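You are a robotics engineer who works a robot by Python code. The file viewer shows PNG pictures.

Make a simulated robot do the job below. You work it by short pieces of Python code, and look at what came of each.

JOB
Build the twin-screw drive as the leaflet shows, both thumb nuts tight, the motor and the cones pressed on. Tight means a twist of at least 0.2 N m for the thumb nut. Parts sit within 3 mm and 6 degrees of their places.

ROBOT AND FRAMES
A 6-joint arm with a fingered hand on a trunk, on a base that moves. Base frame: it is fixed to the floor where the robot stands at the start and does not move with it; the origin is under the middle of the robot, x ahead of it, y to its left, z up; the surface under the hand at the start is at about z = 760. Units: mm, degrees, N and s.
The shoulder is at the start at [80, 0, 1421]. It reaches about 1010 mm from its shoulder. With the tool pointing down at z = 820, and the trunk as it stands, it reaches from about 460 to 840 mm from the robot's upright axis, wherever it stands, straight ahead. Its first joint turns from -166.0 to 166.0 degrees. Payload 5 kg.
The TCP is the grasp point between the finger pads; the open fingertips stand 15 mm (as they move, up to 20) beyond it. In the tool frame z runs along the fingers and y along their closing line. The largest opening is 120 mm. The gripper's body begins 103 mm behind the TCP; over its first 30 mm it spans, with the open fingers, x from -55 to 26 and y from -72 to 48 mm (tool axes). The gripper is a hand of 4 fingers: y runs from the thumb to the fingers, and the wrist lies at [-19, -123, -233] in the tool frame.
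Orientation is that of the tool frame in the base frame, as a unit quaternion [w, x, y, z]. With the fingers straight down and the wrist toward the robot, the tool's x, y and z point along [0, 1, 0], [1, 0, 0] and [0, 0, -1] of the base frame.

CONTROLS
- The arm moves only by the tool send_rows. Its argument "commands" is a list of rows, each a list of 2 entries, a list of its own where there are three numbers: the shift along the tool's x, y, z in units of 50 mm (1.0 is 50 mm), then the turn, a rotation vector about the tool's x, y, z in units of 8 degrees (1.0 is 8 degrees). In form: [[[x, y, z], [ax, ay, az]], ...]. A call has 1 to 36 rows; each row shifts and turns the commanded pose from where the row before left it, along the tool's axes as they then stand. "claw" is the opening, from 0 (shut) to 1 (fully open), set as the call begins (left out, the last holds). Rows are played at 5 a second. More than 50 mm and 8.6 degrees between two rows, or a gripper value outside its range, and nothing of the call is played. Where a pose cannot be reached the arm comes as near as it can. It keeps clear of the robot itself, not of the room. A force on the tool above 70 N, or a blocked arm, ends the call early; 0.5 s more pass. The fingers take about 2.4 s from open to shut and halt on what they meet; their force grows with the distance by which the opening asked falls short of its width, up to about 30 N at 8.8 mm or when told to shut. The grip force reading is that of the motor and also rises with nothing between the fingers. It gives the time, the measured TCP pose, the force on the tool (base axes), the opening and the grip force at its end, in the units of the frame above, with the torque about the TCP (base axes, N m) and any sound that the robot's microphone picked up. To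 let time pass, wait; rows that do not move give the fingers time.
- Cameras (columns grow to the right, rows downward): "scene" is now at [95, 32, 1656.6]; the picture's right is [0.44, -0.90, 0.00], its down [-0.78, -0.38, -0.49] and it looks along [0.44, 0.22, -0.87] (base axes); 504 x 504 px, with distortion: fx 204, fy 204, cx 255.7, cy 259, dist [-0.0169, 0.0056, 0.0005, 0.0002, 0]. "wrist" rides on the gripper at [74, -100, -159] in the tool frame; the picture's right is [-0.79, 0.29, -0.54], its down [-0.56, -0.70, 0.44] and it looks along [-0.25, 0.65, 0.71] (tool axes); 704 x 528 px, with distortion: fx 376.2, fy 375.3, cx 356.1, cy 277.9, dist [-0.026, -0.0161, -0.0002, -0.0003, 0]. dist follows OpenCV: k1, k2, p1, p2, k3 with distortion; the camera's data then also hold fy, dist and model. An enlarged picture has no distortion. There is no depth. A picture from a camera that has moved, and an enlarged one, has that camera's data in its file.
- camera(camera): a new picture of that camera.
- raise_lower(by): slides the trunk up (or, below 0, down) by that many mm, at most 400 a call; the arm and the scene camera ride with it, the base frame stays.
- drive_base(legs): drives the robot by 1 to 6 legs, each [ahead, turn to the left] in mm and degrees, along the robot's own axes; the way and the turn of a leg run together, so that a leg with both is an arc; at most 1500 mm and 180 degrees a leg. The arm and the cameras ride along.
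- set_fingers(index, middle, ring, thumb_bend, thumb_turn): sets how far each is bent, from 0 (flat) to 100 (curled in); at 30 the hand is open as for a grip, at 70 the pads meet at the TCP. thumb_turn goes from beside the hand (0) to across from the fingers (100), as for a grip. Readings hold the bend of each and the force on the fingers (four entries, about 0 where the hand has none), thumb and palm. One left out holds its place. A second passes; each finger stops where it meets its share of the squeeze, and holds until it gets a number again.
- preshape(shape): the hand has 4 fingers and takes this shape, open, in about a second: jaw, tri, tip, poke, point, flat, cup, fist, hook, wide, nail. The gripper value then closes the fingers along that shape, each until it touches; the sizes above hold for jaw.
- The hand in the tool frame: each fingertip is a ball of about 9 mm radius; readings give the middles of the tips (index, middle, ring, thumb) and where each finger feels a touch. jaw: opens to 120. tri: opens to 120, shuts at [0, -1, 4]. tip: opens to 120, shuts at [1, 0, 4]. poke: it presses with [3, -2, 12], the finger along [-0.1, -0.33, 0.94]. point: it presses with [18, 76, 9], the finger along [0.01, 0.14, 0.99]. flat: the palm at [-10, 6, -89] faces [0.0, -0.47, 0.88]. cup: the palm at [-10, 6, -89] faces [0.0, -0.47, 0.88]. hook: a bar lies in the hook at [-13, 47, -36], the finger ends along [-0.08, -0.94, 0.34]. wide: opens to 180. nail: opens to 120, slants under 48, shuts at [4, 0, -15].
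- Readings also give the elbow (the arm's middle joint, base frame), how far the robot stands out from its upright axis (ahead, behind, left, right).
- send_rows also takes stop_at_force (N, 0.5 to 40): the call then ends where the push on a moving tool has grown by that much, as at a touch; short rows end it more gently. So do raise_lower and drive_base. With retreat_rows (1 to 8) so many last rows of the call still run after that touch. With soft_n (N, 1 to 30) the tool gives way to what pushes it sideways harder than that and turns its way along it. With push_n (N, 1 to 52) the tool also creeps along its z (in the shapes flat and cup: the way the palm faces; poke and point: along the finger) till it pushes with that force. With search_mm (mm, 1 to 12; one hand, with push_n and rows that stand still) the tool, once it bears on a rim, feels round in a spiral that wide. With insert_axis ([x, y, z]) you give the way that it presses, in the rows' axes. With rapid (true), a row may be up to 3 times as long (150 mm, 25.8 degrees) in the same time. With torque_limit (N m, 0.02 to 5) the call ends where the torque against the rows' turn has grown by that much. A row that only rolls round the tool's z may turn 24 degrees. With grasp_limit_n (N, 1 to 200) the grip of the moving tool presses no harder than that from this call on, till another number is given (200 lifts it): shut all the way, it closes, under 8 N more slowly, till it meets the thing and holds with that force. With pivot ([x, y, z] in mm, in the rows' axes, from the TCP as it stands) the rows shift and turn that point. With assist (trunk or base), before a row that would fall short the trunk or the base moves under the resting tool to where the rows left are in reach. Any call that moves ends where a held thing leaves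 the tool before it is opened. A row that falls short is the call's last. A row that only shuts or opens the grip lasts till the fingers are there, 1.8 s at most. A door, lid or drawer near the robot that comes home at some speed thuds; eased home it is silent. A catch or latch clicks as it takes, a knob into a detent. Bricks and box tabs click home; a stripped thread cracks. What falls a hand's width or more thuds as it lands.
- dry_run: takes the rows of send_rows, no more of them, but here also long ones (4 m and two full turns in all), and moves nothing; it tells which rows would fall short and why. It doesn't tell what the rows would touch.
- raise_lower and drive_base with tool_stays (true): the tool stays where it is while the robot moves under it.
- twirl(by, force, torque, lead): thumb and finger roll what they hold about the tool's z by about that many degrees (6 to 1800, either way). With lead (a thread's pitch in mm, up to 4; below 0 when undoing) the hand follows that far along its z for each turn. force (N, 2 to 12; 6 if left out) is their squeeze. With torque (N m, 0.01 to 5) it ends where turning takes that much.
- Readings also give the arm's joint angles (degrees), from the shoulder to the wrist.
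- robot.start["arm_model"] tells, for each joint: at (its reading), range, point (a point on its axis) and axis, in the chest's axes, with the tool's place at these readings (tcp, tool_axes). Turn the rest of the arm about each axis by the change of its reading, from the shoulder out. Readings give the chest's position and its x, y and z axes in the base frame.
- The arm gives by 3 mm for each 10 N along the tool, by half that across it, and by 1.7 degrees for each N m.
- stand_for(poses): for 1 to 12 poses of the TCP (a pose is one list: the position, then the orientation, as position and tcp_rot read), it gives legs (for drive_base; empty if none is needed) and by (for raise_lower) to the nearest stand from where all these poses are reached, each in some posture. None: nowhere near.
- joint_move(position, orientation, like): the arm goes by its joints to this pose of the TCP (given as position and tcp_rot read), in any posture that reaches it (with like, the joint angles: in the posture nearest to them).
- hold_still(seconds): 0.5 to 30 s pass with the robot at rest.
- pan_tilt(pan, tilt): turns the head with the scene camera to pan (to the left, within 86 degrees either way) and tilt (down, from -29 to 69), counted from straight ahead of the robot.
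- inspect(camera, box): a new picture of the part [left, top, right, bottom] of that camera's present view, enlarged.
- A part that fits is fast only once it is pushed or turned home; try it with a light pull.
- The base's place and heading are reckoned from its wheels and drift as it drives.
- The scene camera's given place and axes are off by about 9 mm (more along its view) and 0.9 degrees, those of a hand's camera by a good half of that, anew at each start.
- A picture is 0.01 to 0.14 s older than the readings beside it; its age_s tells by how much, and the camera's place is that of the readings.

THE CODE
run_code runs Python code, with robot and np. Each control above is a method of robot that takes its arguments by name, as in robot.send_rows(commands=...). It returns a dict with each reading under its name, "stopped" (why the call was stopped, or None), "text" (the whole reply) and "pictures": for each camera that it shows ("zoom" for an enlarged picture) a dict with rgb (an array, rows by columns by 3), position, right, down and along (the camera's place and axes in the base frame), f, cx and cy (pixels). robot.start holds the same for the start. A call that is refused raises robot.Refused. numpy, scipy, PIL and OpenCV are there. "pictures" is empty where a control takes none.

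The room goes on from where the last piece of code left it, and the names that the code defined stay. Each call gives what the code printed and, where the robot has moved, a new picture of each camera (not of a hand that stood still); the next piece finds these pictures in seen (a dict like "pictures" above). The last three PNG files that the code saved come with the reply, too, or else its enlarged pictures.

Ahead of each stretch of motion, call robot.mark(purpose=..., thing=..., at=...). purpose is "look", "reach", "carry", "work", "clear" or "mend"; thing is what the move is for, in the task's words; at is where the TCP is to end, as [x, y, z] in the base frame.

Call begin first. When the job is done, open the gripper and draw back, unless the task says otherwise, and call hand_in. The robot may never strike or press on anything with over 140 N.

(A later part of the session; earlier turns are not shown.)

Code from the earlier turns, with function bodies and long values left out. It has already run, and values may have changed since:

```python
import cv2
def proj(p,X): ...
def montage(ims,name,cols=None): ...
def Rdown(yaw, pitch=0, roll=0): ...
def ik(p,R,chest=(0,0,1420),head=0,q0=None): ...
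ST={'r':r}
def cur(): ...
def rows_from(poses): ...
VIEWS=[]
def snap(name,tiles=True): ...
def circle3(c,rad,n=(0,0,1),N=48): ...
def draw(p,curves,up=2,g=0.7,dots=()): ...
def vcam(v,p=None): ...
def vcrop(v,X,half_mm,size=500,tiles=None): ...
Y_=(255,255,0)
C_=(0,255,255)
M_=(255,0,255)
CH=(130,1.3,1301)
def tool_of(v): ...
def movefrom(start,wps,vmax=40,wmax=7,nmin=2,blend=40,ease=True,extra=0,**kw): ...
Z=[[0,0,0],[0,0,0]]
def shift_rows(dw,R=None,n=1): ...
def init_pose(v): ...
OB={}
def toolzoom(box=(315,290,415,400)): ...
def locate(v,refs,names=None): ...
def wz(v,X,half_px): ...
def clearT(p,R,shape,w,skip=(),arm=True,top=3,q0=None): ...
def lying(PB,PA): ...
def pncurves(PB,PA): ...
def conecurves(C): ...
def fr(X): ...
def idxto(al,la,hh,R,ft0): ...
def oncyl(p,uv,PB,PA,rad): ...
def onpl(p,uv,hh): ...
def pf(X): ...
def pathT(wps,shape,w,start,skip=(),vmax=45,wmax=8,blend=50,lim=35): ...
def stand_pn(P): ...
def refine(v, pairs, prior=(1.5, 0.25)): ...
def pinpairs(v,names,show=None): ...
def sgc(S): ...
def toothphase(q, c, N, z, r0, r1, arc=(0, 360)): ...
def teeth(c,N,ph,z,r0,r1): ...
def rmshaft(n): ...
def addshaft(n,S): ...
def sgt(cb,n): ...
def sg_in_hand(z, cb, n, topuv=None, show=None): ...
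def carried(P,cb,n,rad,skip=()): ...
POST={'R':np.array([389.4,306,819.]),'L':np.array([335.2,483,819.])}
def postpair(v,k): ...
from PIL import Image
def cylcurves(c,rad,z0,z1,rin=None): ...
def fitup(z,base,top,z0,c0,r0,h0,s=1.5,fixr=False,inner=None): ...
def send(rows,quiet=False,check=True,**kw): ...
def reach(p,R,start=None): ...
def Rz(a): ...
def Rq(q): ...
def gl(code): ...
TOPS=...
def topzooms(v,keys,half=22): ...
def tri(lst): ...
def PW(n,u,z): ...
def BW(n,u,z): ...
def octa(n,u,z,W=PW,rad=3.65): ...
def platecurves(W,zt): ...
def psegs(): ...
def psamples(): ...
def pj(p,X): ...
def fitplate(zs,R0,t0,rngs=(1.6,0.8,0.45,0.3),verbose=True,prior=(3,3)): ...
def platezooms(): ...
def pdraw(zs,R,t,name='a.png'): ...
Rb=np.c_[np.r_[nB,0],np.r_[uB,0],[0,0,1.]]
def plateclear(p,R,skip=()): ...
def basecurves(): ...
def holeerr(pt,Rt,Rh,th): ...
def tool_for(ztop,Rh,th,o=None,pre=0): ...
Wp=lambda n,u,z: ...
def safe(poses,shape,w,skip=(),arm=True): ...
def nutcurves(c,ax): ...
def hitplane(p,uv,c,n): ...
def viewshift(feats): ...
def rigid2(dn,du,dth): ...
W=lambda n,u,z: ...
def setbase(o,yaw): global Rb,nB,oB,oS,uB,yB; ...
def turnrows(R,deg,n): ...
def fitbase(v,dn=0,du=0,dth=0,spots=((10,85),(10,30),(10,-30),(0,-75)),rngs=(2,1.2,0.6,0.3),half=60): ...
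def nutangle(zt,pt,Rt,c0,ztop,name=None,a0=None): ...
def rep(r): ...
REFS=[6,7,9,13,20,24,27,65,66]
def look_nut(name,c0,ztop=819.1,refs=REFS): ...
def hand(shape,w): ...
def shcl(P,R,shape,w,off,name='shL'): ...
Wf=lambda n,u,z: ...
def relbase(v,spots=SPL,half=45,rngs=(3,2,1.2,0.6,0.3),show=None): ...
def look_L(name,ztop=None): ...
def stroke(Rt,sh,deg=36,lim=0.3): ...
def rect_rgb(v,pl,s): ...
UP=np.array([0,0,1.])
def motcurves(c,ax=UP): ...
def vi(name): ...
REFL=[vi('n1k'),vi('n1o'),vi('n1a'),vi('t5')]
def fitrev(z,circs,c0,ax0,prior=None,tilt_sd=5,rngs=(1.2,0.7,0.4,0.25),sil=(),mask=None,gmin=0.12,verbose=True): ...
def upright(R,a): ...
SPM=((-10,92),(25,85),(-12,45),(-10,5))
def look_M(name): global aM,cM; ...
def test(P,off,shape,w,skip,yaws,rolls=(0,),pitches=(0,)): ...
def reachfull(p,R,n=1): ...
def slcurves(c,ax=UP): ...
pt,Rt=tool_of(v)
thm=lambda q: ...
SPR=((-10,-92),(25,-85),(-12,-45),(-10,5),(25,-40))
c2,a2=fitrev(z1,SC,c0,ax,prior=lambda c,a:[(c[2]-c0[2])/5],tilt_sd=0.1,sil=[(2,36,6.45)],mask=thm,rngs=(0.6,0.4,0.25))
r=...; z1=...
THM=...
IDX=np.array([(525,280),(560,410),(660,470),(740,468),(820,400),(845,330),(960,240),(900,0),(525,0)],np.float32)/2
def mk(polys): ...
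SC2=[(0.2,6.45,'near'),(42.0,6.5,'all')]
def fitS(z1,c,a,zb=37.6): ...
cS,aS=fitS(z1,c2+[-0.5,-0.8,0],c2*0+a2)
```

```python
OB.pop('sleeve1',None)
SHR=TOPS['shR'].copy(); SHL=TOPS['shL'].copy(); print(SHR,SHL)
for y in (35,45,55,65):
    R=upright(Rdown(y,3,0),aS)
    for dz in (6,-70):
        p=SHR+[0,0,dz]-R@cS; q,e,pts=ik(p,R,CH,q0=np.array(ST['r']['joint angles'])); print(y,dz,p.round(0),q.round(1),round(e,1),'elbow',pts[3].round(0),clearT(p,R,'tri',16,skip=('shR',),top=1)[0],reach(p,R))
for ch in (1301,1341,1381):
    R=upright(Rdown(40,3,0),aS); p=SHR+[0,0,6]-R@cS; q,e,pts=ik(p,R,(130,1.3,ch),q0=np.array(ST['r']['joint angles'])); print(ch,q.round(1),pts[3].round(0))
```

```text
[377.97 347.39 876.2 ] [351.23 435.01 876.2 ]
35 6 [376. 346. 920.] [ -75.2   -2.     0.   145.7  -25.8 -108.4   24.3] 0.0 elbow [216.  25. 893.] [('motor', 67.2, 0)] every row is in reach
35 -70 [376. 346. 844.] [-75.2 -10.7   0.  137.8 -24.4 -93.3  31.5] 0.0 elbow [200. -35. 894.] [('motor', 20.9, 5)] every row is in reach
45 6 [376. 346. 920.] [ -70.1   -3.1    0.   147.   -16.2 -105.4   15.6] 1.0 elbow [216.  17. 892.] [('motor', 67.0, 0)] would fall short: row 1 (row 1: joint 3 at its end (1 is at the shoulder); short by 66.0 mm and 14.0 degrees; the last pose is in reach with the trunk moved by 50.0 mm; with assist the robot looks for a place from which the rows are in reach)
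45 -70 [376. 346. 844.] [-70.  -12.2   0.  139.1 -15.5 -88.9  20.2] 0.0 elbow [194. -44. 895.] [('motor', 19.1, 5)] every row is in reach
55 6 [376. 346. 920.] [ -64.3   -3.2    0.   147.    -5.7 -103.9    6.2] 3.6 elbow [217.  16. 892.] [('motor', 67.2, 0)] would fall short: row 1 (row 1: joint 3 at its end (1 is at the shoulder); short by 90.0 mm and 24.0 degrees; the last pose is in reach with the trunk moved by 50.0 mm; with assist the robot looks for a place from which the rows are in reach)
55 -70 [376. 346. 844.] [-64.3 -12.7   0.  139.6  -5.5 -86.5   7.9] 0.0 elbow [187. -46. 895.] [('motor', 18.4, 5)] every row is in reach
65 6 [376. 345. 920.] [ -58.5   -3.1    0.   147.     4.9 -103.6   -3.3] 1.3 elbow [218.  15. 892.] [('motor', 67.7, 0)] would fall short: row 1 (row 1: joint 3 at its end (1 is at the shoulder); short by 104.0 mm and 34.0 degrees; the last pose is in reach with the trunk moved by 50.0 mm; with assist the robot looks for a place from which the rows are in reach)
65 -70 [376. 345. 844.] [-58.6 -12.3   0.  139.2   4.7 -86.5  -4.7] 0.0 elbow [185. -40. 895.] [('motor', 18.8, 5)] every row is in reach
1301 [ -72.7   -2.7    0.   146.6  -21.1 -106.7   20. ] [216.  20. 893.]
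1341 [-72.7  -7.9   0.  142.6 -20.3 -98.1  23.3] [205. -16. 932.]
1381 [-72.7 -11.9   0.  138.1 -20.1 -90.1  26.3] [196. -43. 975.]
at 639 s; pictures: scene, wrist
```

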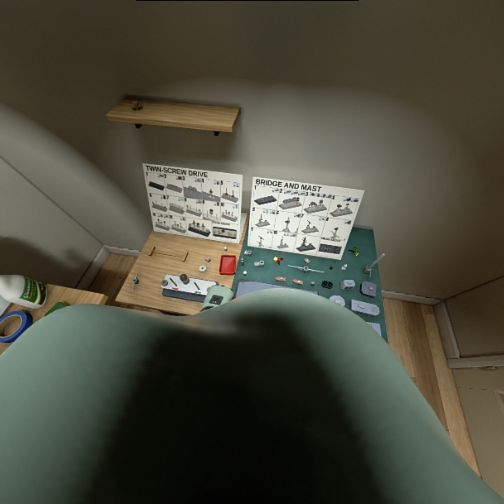

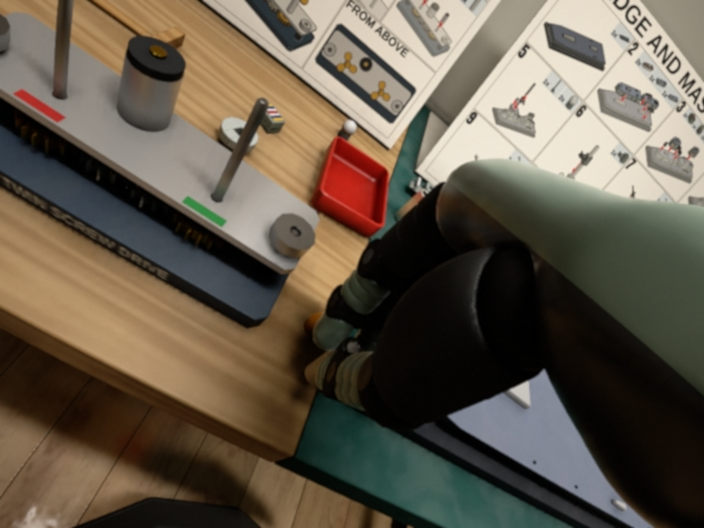

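```python
v=snap('v3'); locate(v,REFS); pt,Rt=tool_of(v); print(pt,cur()[0])
pt=0.5*(pt+cur()[0])
RP=upright(Rdown(30,3,0),aS); pH=SHR+[0,0,5]-RP@cS; pS=pH+RP@np.array([-3,6,0])
wps=[(np.array([375,246,845.]),Rz(2)@Rt),(np.array([418,285,885.]),Rz(7)@Rt),(pH+[28,-8,3],RP),(pS,RP)]
P=pathT(wps,'tri',2,(pt,Rt),vmax=28,lim=25,blend=30)
q=np.array(ST['r']['joint angles'])
for p,R in P: q,e,_=ik(p,R,CH,q0=q); print(p.round(0),q[[3,5]].round(1))
print(carried(P,cS,aS,6.5)); print(robot.dry_run(commands=rows_from(P))['text'].split('\n')[0])
```

```text
reg n 70 inl 68 med 0.02 [ 0.66 -0.6   0.79 -0.09 -0.07 -0.  ]
[354.45 237.45 818.74] [355.  237.7 817.4]
rows 9 max dq 7.0
[355. 238. 818.] [143.4 -99.5]
[361. 240. 826.] [144.3 -99.6]
[374. 246. 843.] [ 145.8 -100.3]
[390. 260. 859.] [ 146.4 -101.3]
[406. 275. 874.] [ 146.2 -102.9]
[413. 293. 890.] [ 145.8 -104.9]
[410. 314. 905.] [ 145.5 -106.7]
[403. 335. 919.] [ 145.  -108.5]
[391. 344. 920.] [ 144.6 -109.4]
[382. 347. 919.] [ 144.4 -109.7]
[(27.7, 'cone1'), (22.1, 'cone1'), (24.3, 'cone1'), (24.9, 'nutR'), (22.6, 'nutR'), (33.7, 'nutR'), (38.6, 'shR'), (21.5, 'shR'), (8.7, 'shR'), (5.3, 'shR')]
every row is in reach
at 639 s; pictures: scene, wrist, 2896_zoom.png, 2897_zoom.png, 2898_zoom.png
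```

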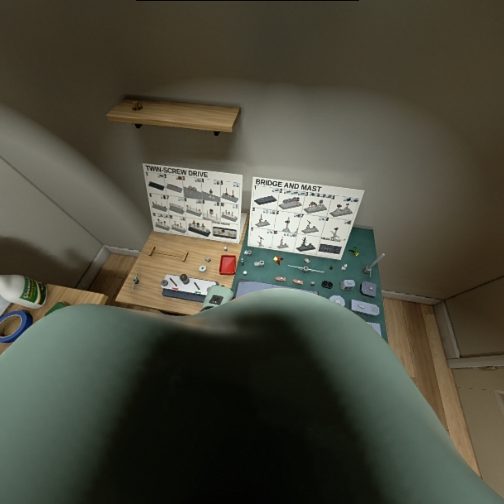

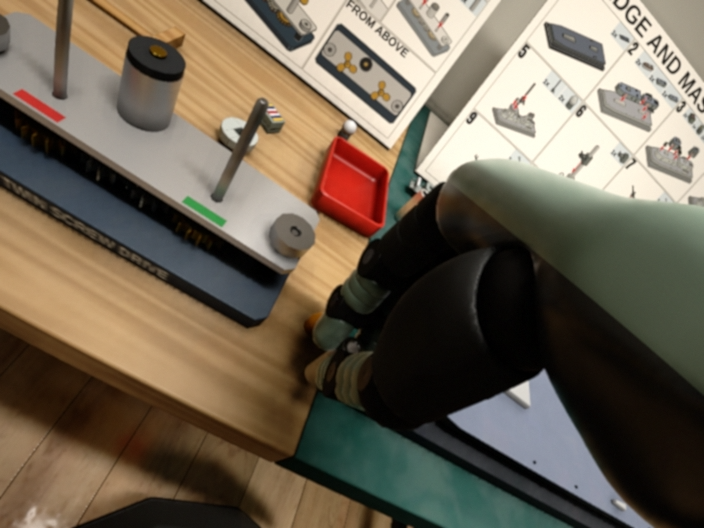

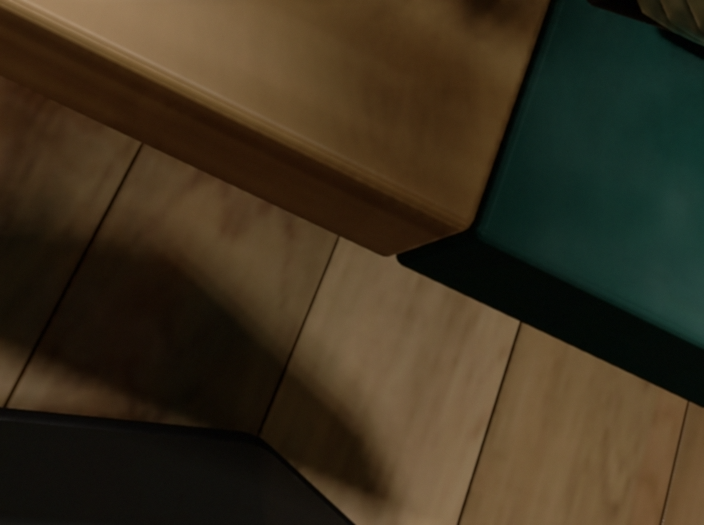

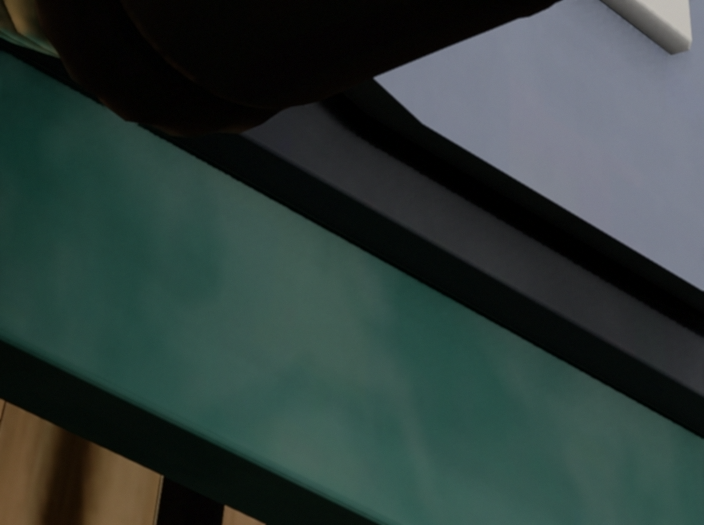

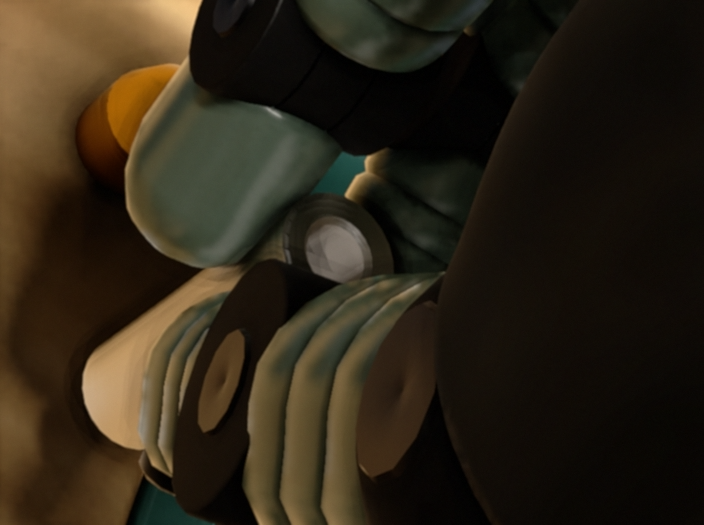

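```python
wps[0]=(np.array([380,248,843.]),Rz(2)@Rt)
r=movefrom((pt,Rt),wps,vmax=28,wmax=8,blend=30,quiet=True); rep(r)
v=snap('v4'); locate(v,REFS+REFL[:2]+[vi('m4')]); pt,Rt=tool_of(v); print(pt,pS)
SPA=((-10,92),(25,85),(-12,45),(-10,5),(-12,-35),(25,-25))
pt,Rt=relbase(v,spots=SPA,half=45,rngs=(1.5,0.8,0.4,0.3)); print(pt)
z1=toolzoom((275,305,385,410)); cS,aS=fitS(z1,cS,aS); print('axis',Rt@aS)
def shaftcurves(T): return [(circle3(T,1.7),C_),(circle3(T-[0,0,2],3),M_),(circle3(np.r_[T[:2],806.4],3),Y_)]
z=wz(v,SHR-[0,0,20],50); Image.fromarray(draw(z,shaftcurves(SHR)+slcurves(pt+Rt@cS,Rt@aS),up=2,g=0.5)).save('a.png')
z=wz(v,SHL-[0,0,30],50); Image.fromarray(draw(z,shaftcurves(SHL),up=2,g=0.5)).save('b.png')
```

```text
yaw 30.2 F tool [ 0.7 -0.2  0.7] Mz 0.0 w 3.3 ff [3.2, 4.4, 5.2] tips [[11.0, 7.9, 4.9], [0.3, -11.2, 3.5]] touch [[4.6, 6.4, 4.9], [-6.7, 5.8, 3.8], None, [-1.1, -4.1, 3.8]]
reg n 569 inl 554 med 0.03 [-0.58 -0.98 -1.68  0.21  0.11  0.01]
[380.57 346.82 917.96] [382.16 347.08 919.09]
plate fit n 302 med 0.012 {np.str_('shR'): (18, 0.1), np.str_('b'): (100, 0.02), np.str_('shL'): (9, 0.11), np.str_('o'): (172, 0.01), np.str_('pn'): (3, 0.16)} d rot [ 0.12  0.01 -0.08] d t [-0.03  0.39 -1.08]
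centre [364.57 391.59 805.42] yaw 16.89 tilt [0.02 0.12]
[380.64 346.69 919.04]
rev [-0.91 -1.24 37.6 ] axis [-0.01  0.11 -0.99] {0: (30, 0.01), 1: (38, 0.03), 11: (13, 0.02)}
axis [0.04 0.01 1.  ]
at 641 s; pictures: scene, wrist, a.png, b.png
```

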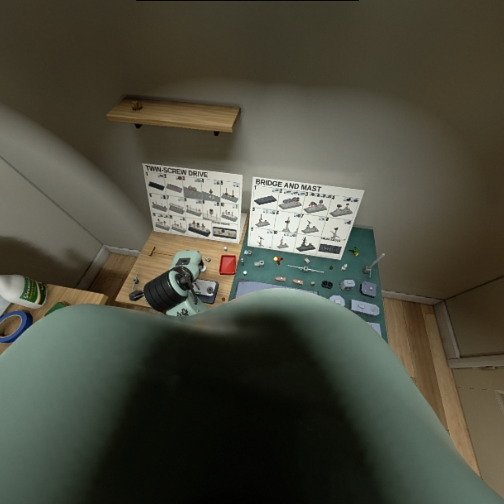

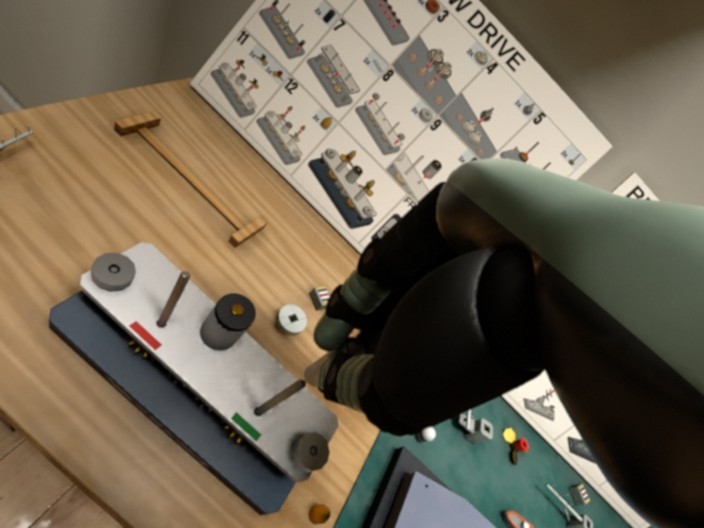

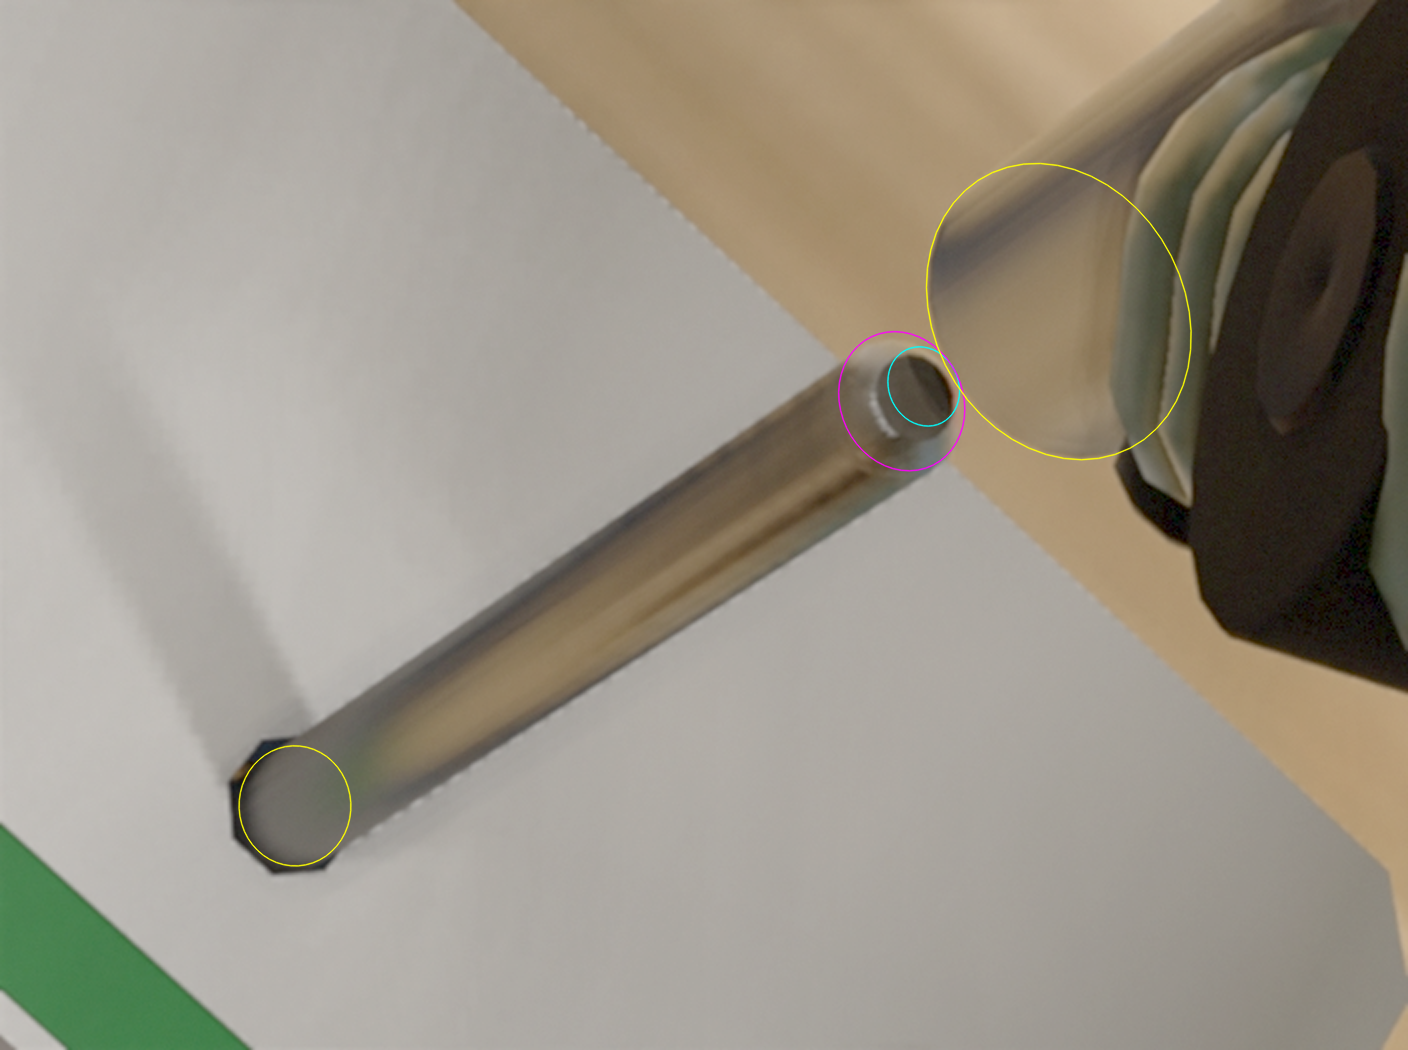

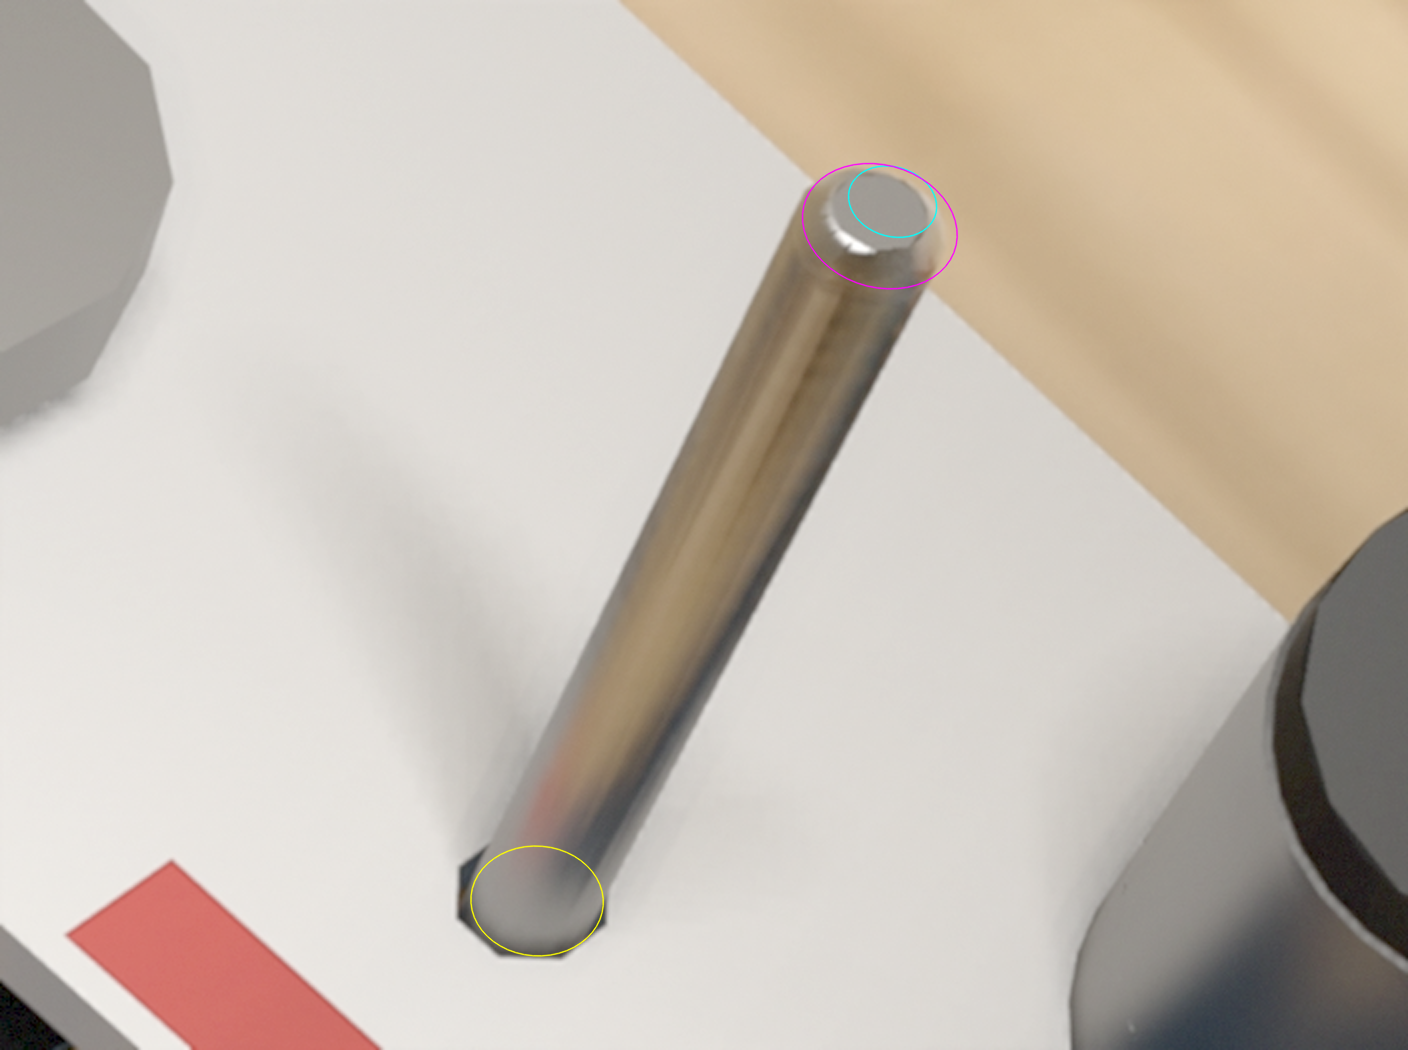

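```python
def anchor(vv,spots,half_mm=22):
    zs=[vcrop(vv,BW(n,u,806),half_mm,600) for n,u in spots]
    R1,t1=fitplate(zs,Rb,BW(0,0,806.4),rngs=(2,1.2,0.6,0.3),prior=(1,2),verbose=False)
    A=Rb@R1.T; P,R=vv['pose']; w=dict(vv); w['pose']=(BW(0,0,806.4)+A@(P-t1),A@R); print(vv['name'],'shift',(t1-BW(0,0,806.4)).round(2)); return w
AV={'v4':VIEWS[vi('v4')],'m4':VIEWS[vi('m4')],'v1':anchor(VIEWS[vi('v1')],SPR),'v3':anchor(VIEWS[vi('v3')],SPR),'m10':anchor(VIEWS[vi('m10')],SPM+((-12,-35),)),'t5':anchor(VIEWS[vi('t5')],SPA),'t10':anchor(VIEWS[vi('t10')],SPA)}
ims=[];CR={}
for k,T in (('R',SHR),('L',SHL)):
    for nm,w in AV.items():
        u,w_=proj(vcam(w),T)
        if not(10<u<694 and 10<w_<518): continue
        p=vcrop(w,T,6,300); CR[k,nm]=p; im=draw(p,[(circle3(T-[0,0,1.0],1.9),C_)],up=1,g=0.6); im=np.ascontiguousarray(im); cv2.putText(im,k+' '+nm,(5,20),0,0.7,(255,0,0),2); ims.append(im)
montage(ims,'a.png',cols=5)
```

```text
v1 shift [-0.47  1.04  0.59]
v3 shift [-0.64  1.03  0.7 ]
m10 shift [ 0.17  0.22 -0.96]
t5 shift [-0.57  0.58  0.74]
t10 shift [-0.5   1.03  0.57]
at 641 s; pictures: a.png
```

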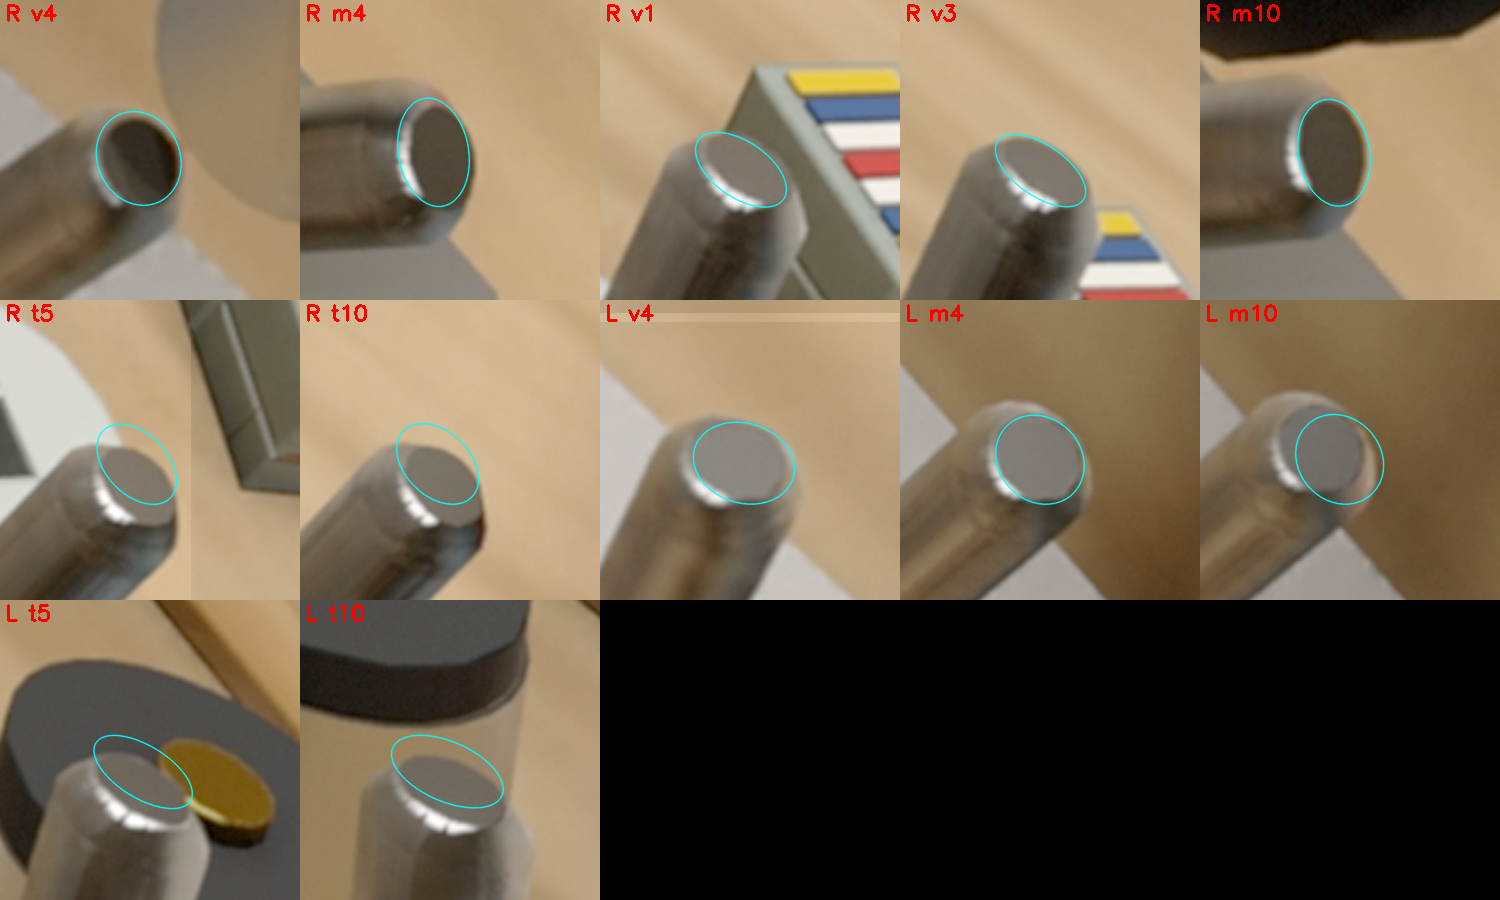

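```python
SHR[2]=SHL[2]=875.2
def nut_h(w,k):
    P=POST[k]; p=vcrop(w,np.r_[P[:2],815],22,700); I=np.eye(3)
    import io,contextlib
    with contextlib.redirect_stdout(io.StringIO()): xa,ia=nutangle(p,np.zeros(3),I,P[:2],819.2)
    cam=w['pose'][0]; X=np.r_[xa[:2],819.2]; dr=(X-cam)/(X-cam)[2]; s=-((X[:2]-P[:2])@dr[:2])/(dr[:2]@dr[:2]); X2=X+s*dr
    print(w['name'],k,'top above plate',round(X2[2]-806.4,2),'off',(X2[:2]-P[:2]).round(2),'az',round(xa[2]%30,1)); return ia
ims=[nut_h(AV['v1'],'R'),nut_h(AV['v3'],'R'),nut_h(AV['v4'],'L'),nut_h(AV['m4'],'L')]
montage(ims,'a.png',cols=2)
```

```text
v1 R top above plate 12.92 off [ 0.12 -0.71] az 19.1
v3 R top above plate 12.87 off [ 0.12 -0.68] az 18.9
v4 L top above plate 12.42 off [-0.28  0.18] az 29.2
m4 L top above plate 12.23 off [-0.14  0.13] az 29.5
at 641 s; pictures: a.png
```

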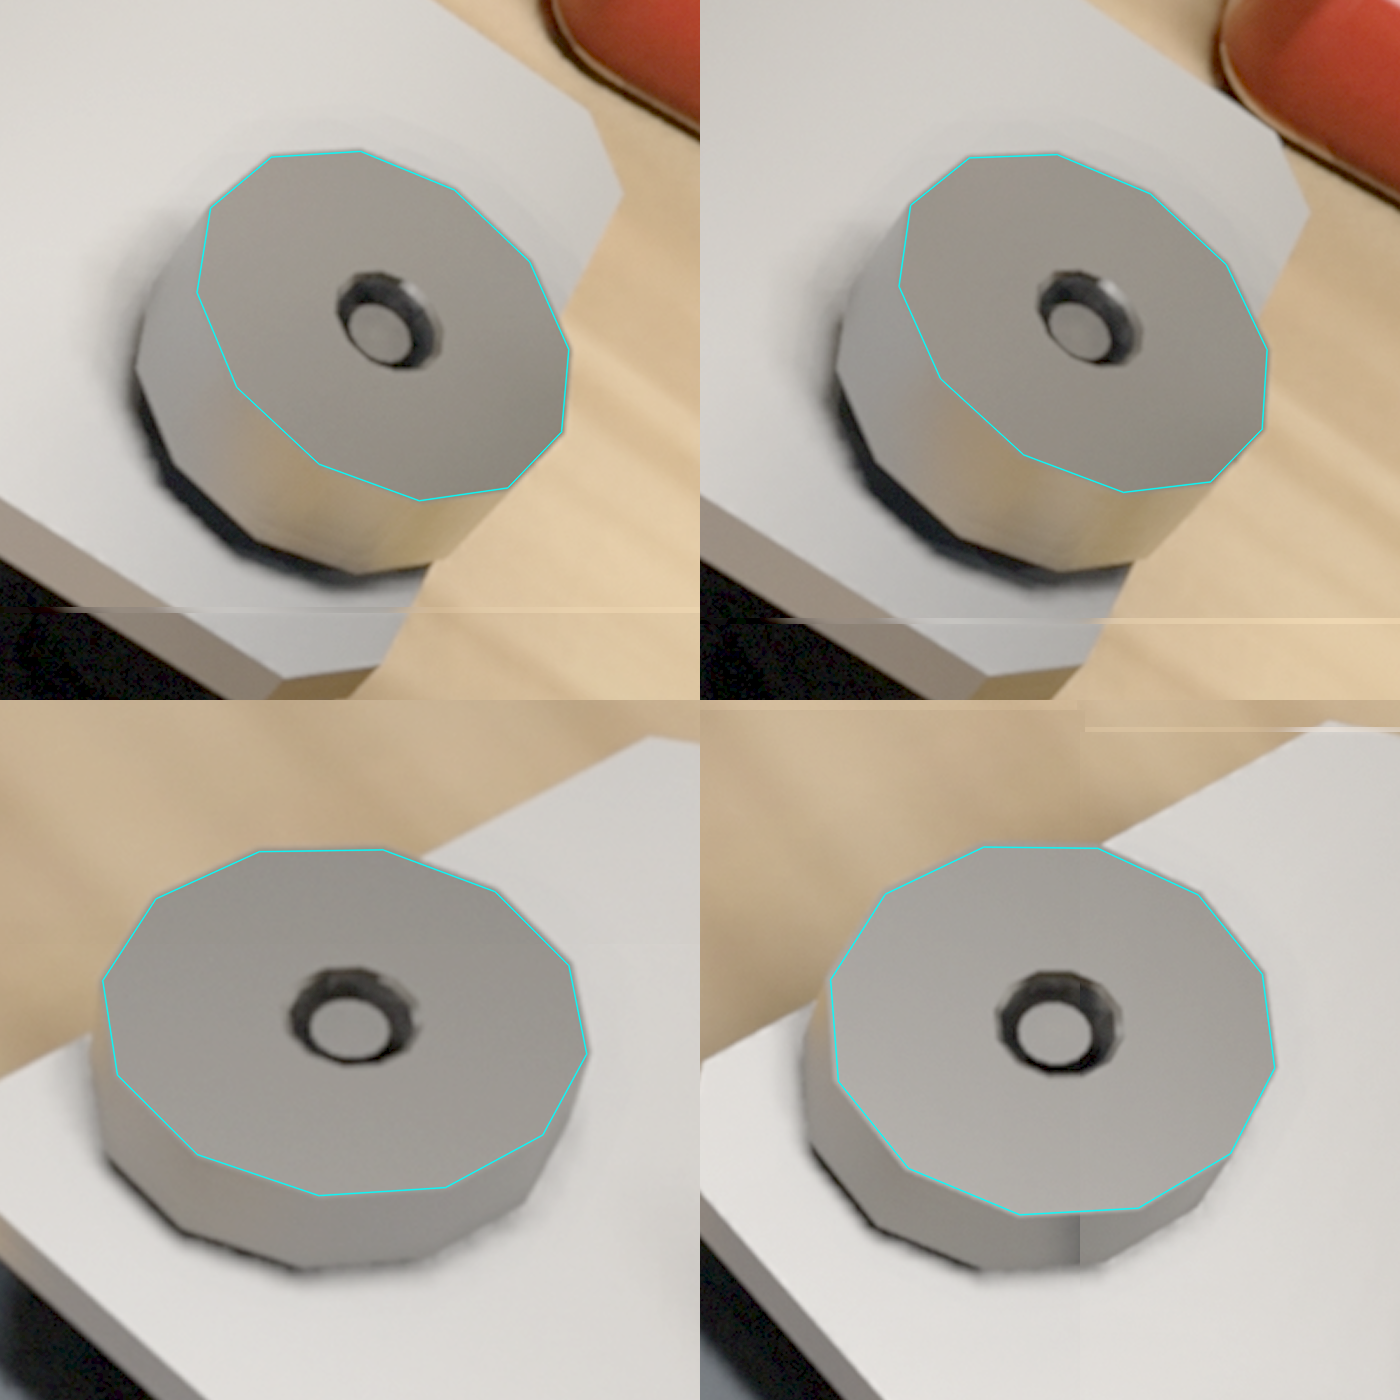

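```python
pt,Rt=tool_of(VIEWS[vi('v4')])
RP=upright(Rt,aS); pH=SHR+[0,0,2]-RP@cS; print(pH,reach(pH,RP))
r=movefrom((pt,Rt),[(pH+[0,0,1.5],RP),(pH,RP)],vmax=4,wmax=2,blend=2,quiet=True); rep(r); print(r['joint angles'])
def look_S(name,T,spots=None,show=True):
    global cS,aS
    v=snap(name,tiles=False); init_pose(v); pt,Rt=relbase(v,spots=spots or SPA,half=45,rngs=(3,2,1.2,0.6,0.3))
    z1=toolzoom((275,305,385,410)); cS,aS=fitS(z1,cS,aS); B=pt+Rt@cS
    print('tcp',pt.round(2),'bottom - shaft top',(B-T).round(2),'tilt deg',np.degrees((Rt@aS)[:2]).round(1))
    Tt=Rt.T@(T-pt); u_=Rt.T@UP
    Image.fromarray(draw(z1,slcurves(cS,aS)+[(circle3(Tt-2*u_,3,u_),M_),(circle3(Tt-20*u_,3,u_),M_)],up=2,g=0.5)).save('a.png'); return pt,Rt,B
pt,Rt,B=look_S('v5',SHR)
```

```text
[374.82 346.96 914.69] every row is in reach
  yaw 30.4 F tool [-0.2 -0.1  0.3] Mz 0.02 w 2.2 ff [3.3, 4.5, 5.1] tips [[11.1, 8.3, 4.1], [-1.2, -11.7, 2.5]] touch [[4.0, 5.8, 4.0], [-6.2, 5.8, 3.3], None, [-2.2, -4.4, 3.4]]
[-79.1, -2.9, 0.0, 144.1, -32.7, -106.8, 29.4]
plate fit n 300 med 0.011 {np.str_('shL'): (13, 0.11), np.str_('o'): (171, 0.01), np.str_('b'): (98, 0.01), np.str_('shR'): (18, 0.08)} d rot [-0.21  0.17 -0.2 ] d t [-1.12  1.45  0.27]
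centre [363.48 392.65 806.77] yaw 16.77 tilt [-0.23 -0.15]
rev [-0.17 -0.34 37.59] axis [-0.03  0.07 -1.  ] {0: (35, 0.03), 1: (31, 0.02), 11: (15, 0.02)}
tcp [375.72 346.78 914.45] bottom - shaft top [1.23 1.04 1.85] tilt deg [-1.  -2.6]
at 642 s; pictures: scene, wrist, a.png
```

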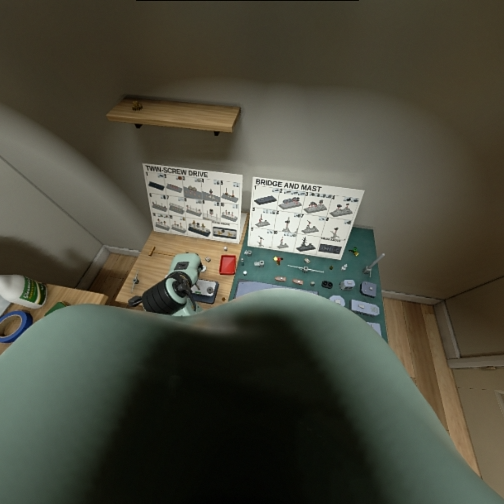

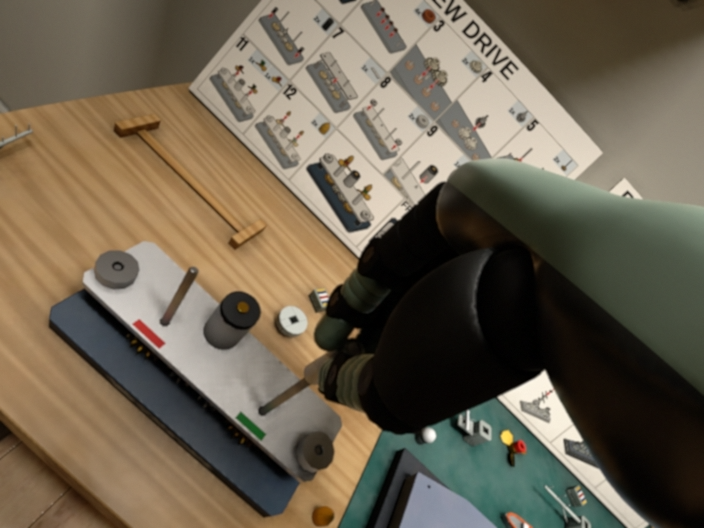

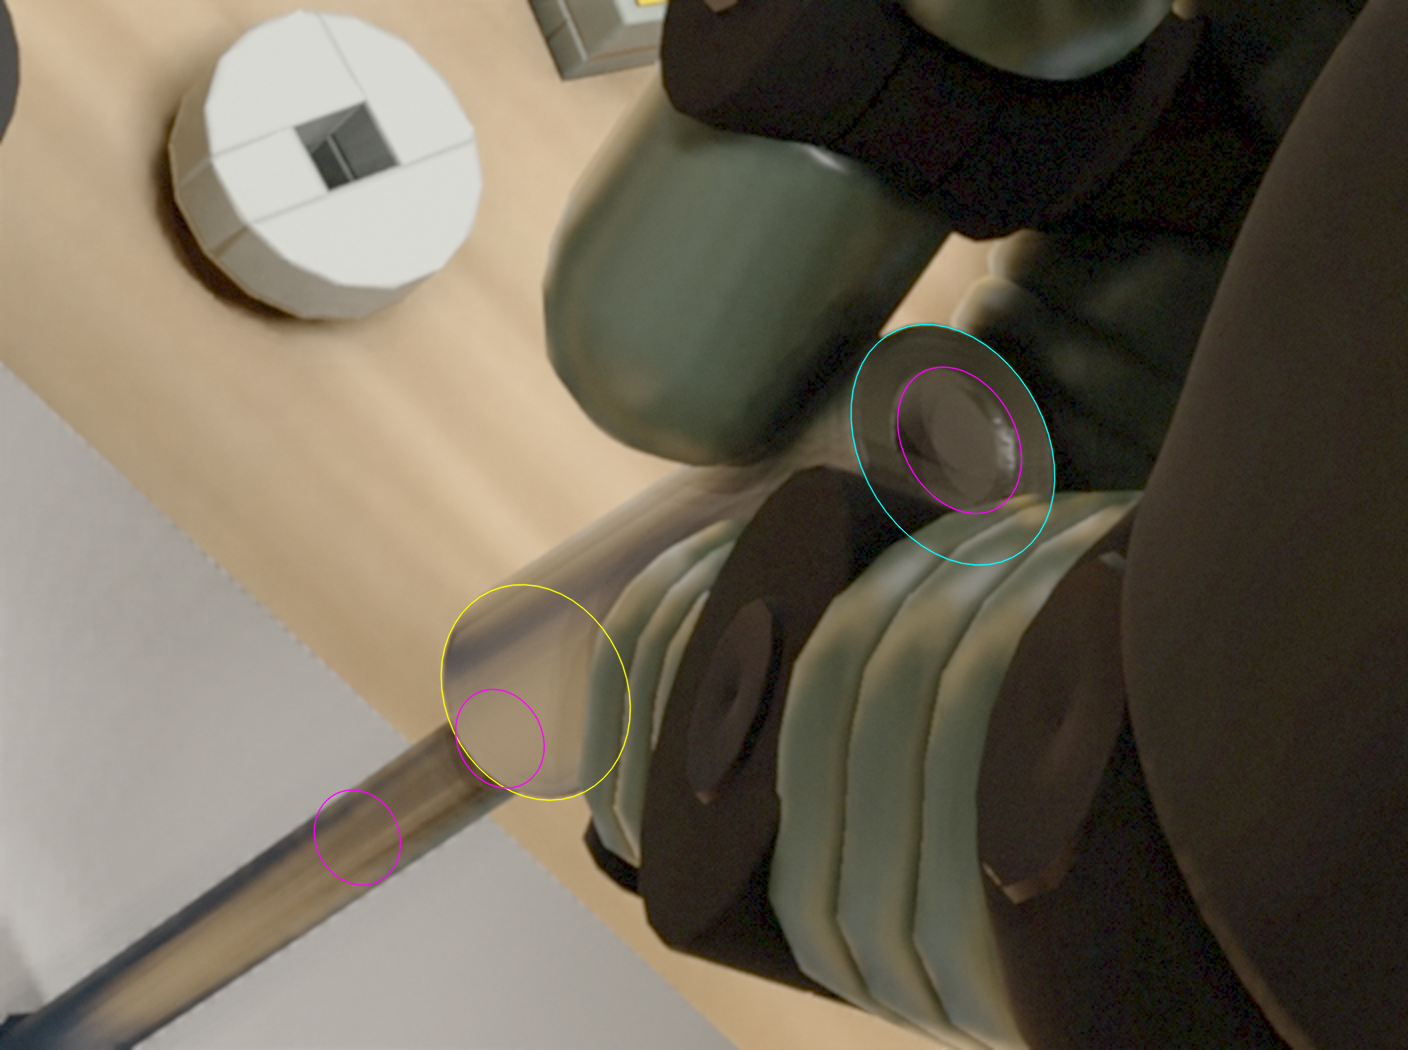

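```python
r=send(shift_rows([-1.0,-0.8,-0.3],Rt,1)+shift_rows([0,0,-5.5],Rt,3)+shift_rows([0.1,0.5,-6],Rt,2),stop_at_force=3,quiet=True); print(r['stopped']); rep(r)
pt,Rt,B=look_S('v6',SHR)
```

```text
None
  yaw 30.4 F tool [-0.2  0.2  0.2] Mz 0.03 w 1.1 ff [3.5, 4.8, 5.5] tips [[11.1, 8.3, 4.1], [-0.1, -11.0, 4.2]] touch [[4.0, 6.0, 4.9], [-6.0, 5.1, 3.5], None, [-1.5, -3.6, 4.3]]
plate fit n 293 med 0.014 {np.str_('shL'): (15, 0.11), np.str_('o'): (164, 0.01), np.str_('b'): (97, 0.02), np.str_('shR'): (17, 0.1)} d rot [-0.02  0.09 -0.17] d t [-0.35  1.22  0.32]
centre [364.25 392.42 806.82] yaw 16.8 tilt [-0.09  0.01]
rev [-0.09  0.83 37.58] axis [-0.03  0.04 -1.  ] {0: (32, 0.04), 1: (29, 0.04), 11: (13, 0.02)}
tcp [374.72 345.8  902.45] bottom - shaft top [  1.09   0.67 -10.02] tilt deg [-2.9 -3.3]
at 644 s; pictures: scene, wrist, a.png
```

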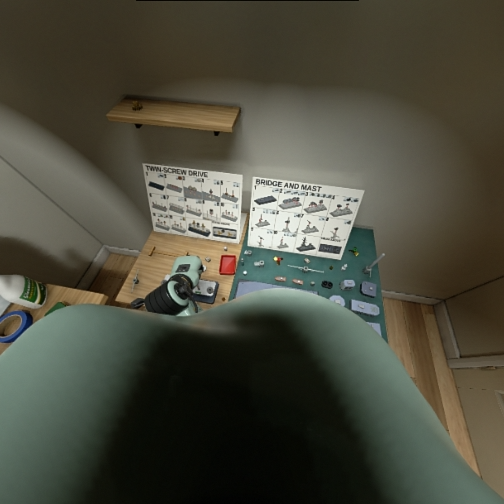

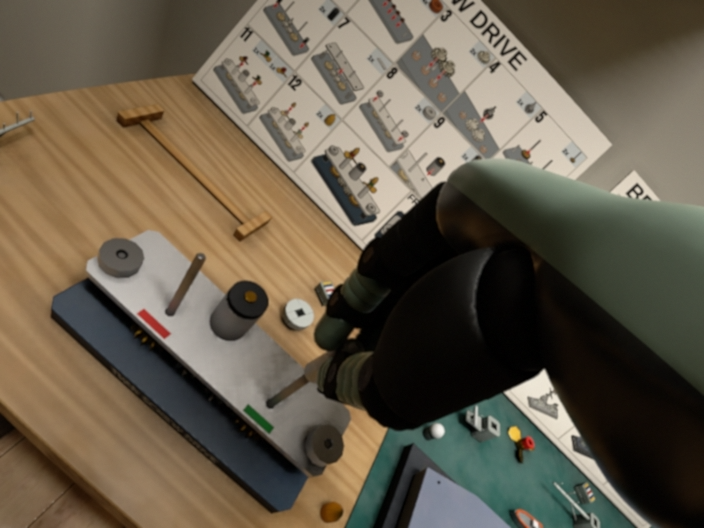

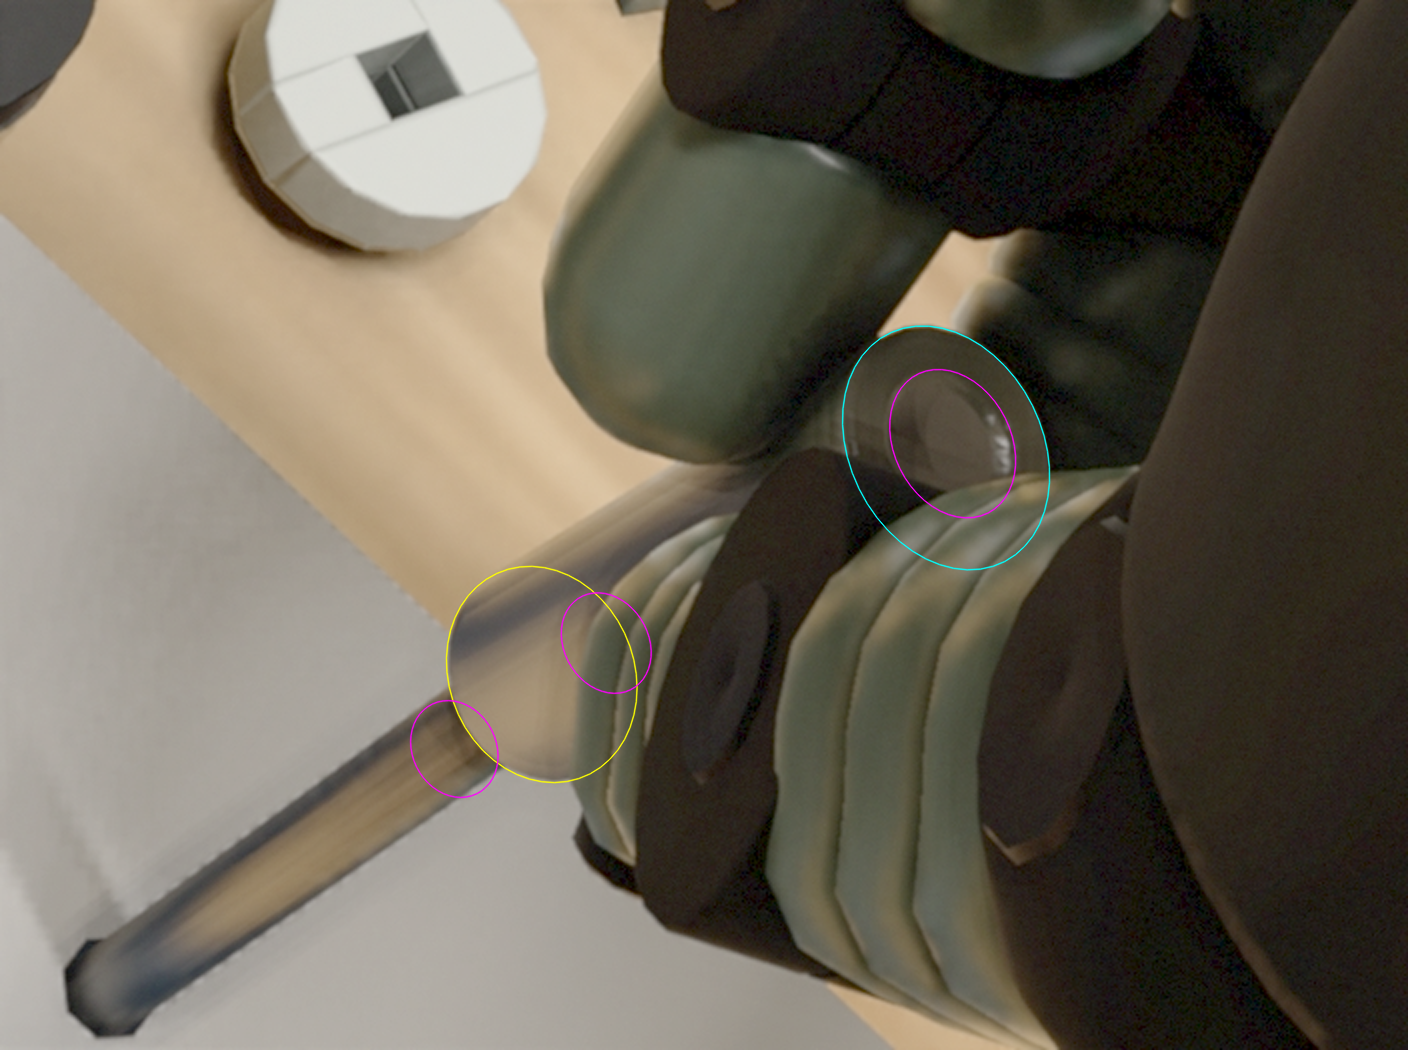

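```python
r=send(shift_rows([0.55,1.1,-4],Rt,2)+shift_rows([0,0,-50],Rt,10)+shift_rows([0,0,-6],Rt,4)+[Z],stop_at_force=4,quiet=True); print(r['stopped']); rep(r)
pt,Rt,B=look_S('v7',SHR); print(B[2]-806.4)
```

```text
None
  yaw 30.4 F tool [ 0.3 -0.1 -0.5] Mz 0.04 w 2.9 ff [3.8, 4.9, 3.9] tips [[11.1, 8.6, 4.5], [-0.8, -11.2, 3.4]] touch [[4.1, 5.6, 4.8], [-5.7, 5.5, 4.0], None, [-1.4, -2.9, 4.3]]
plate fit n 228 med 0.017 {np.str_('shR'): (2, 0.18), np.str_('b'): (76, 0.03), np.str_('shL'): (18, 0.1), np.str_('postL'): (2, 0.11), np.str_('o'): (130, 0.01)} d rot [ 0.06 -0.04 -0.12] d t [ 0.41  1.19 -0.55]
centre [365.01 392.39 805.95] yaw 16.85 tilt [0.06 0.04]
rev [-1.22 -0.84 37.59] axis [ 0.    0.1  -0.99] {0: (31, 0.02), 1: (29, 0.06), 11: (14, 0.11)}
tcp [375.1  347.13 843.68] bottom - shaft top [  0.58   0.17 -68.98] tilt deg [-0.3  0.3]
-0.17722836376378837
at 648 s; pictures: scene, wrist, a.png
```

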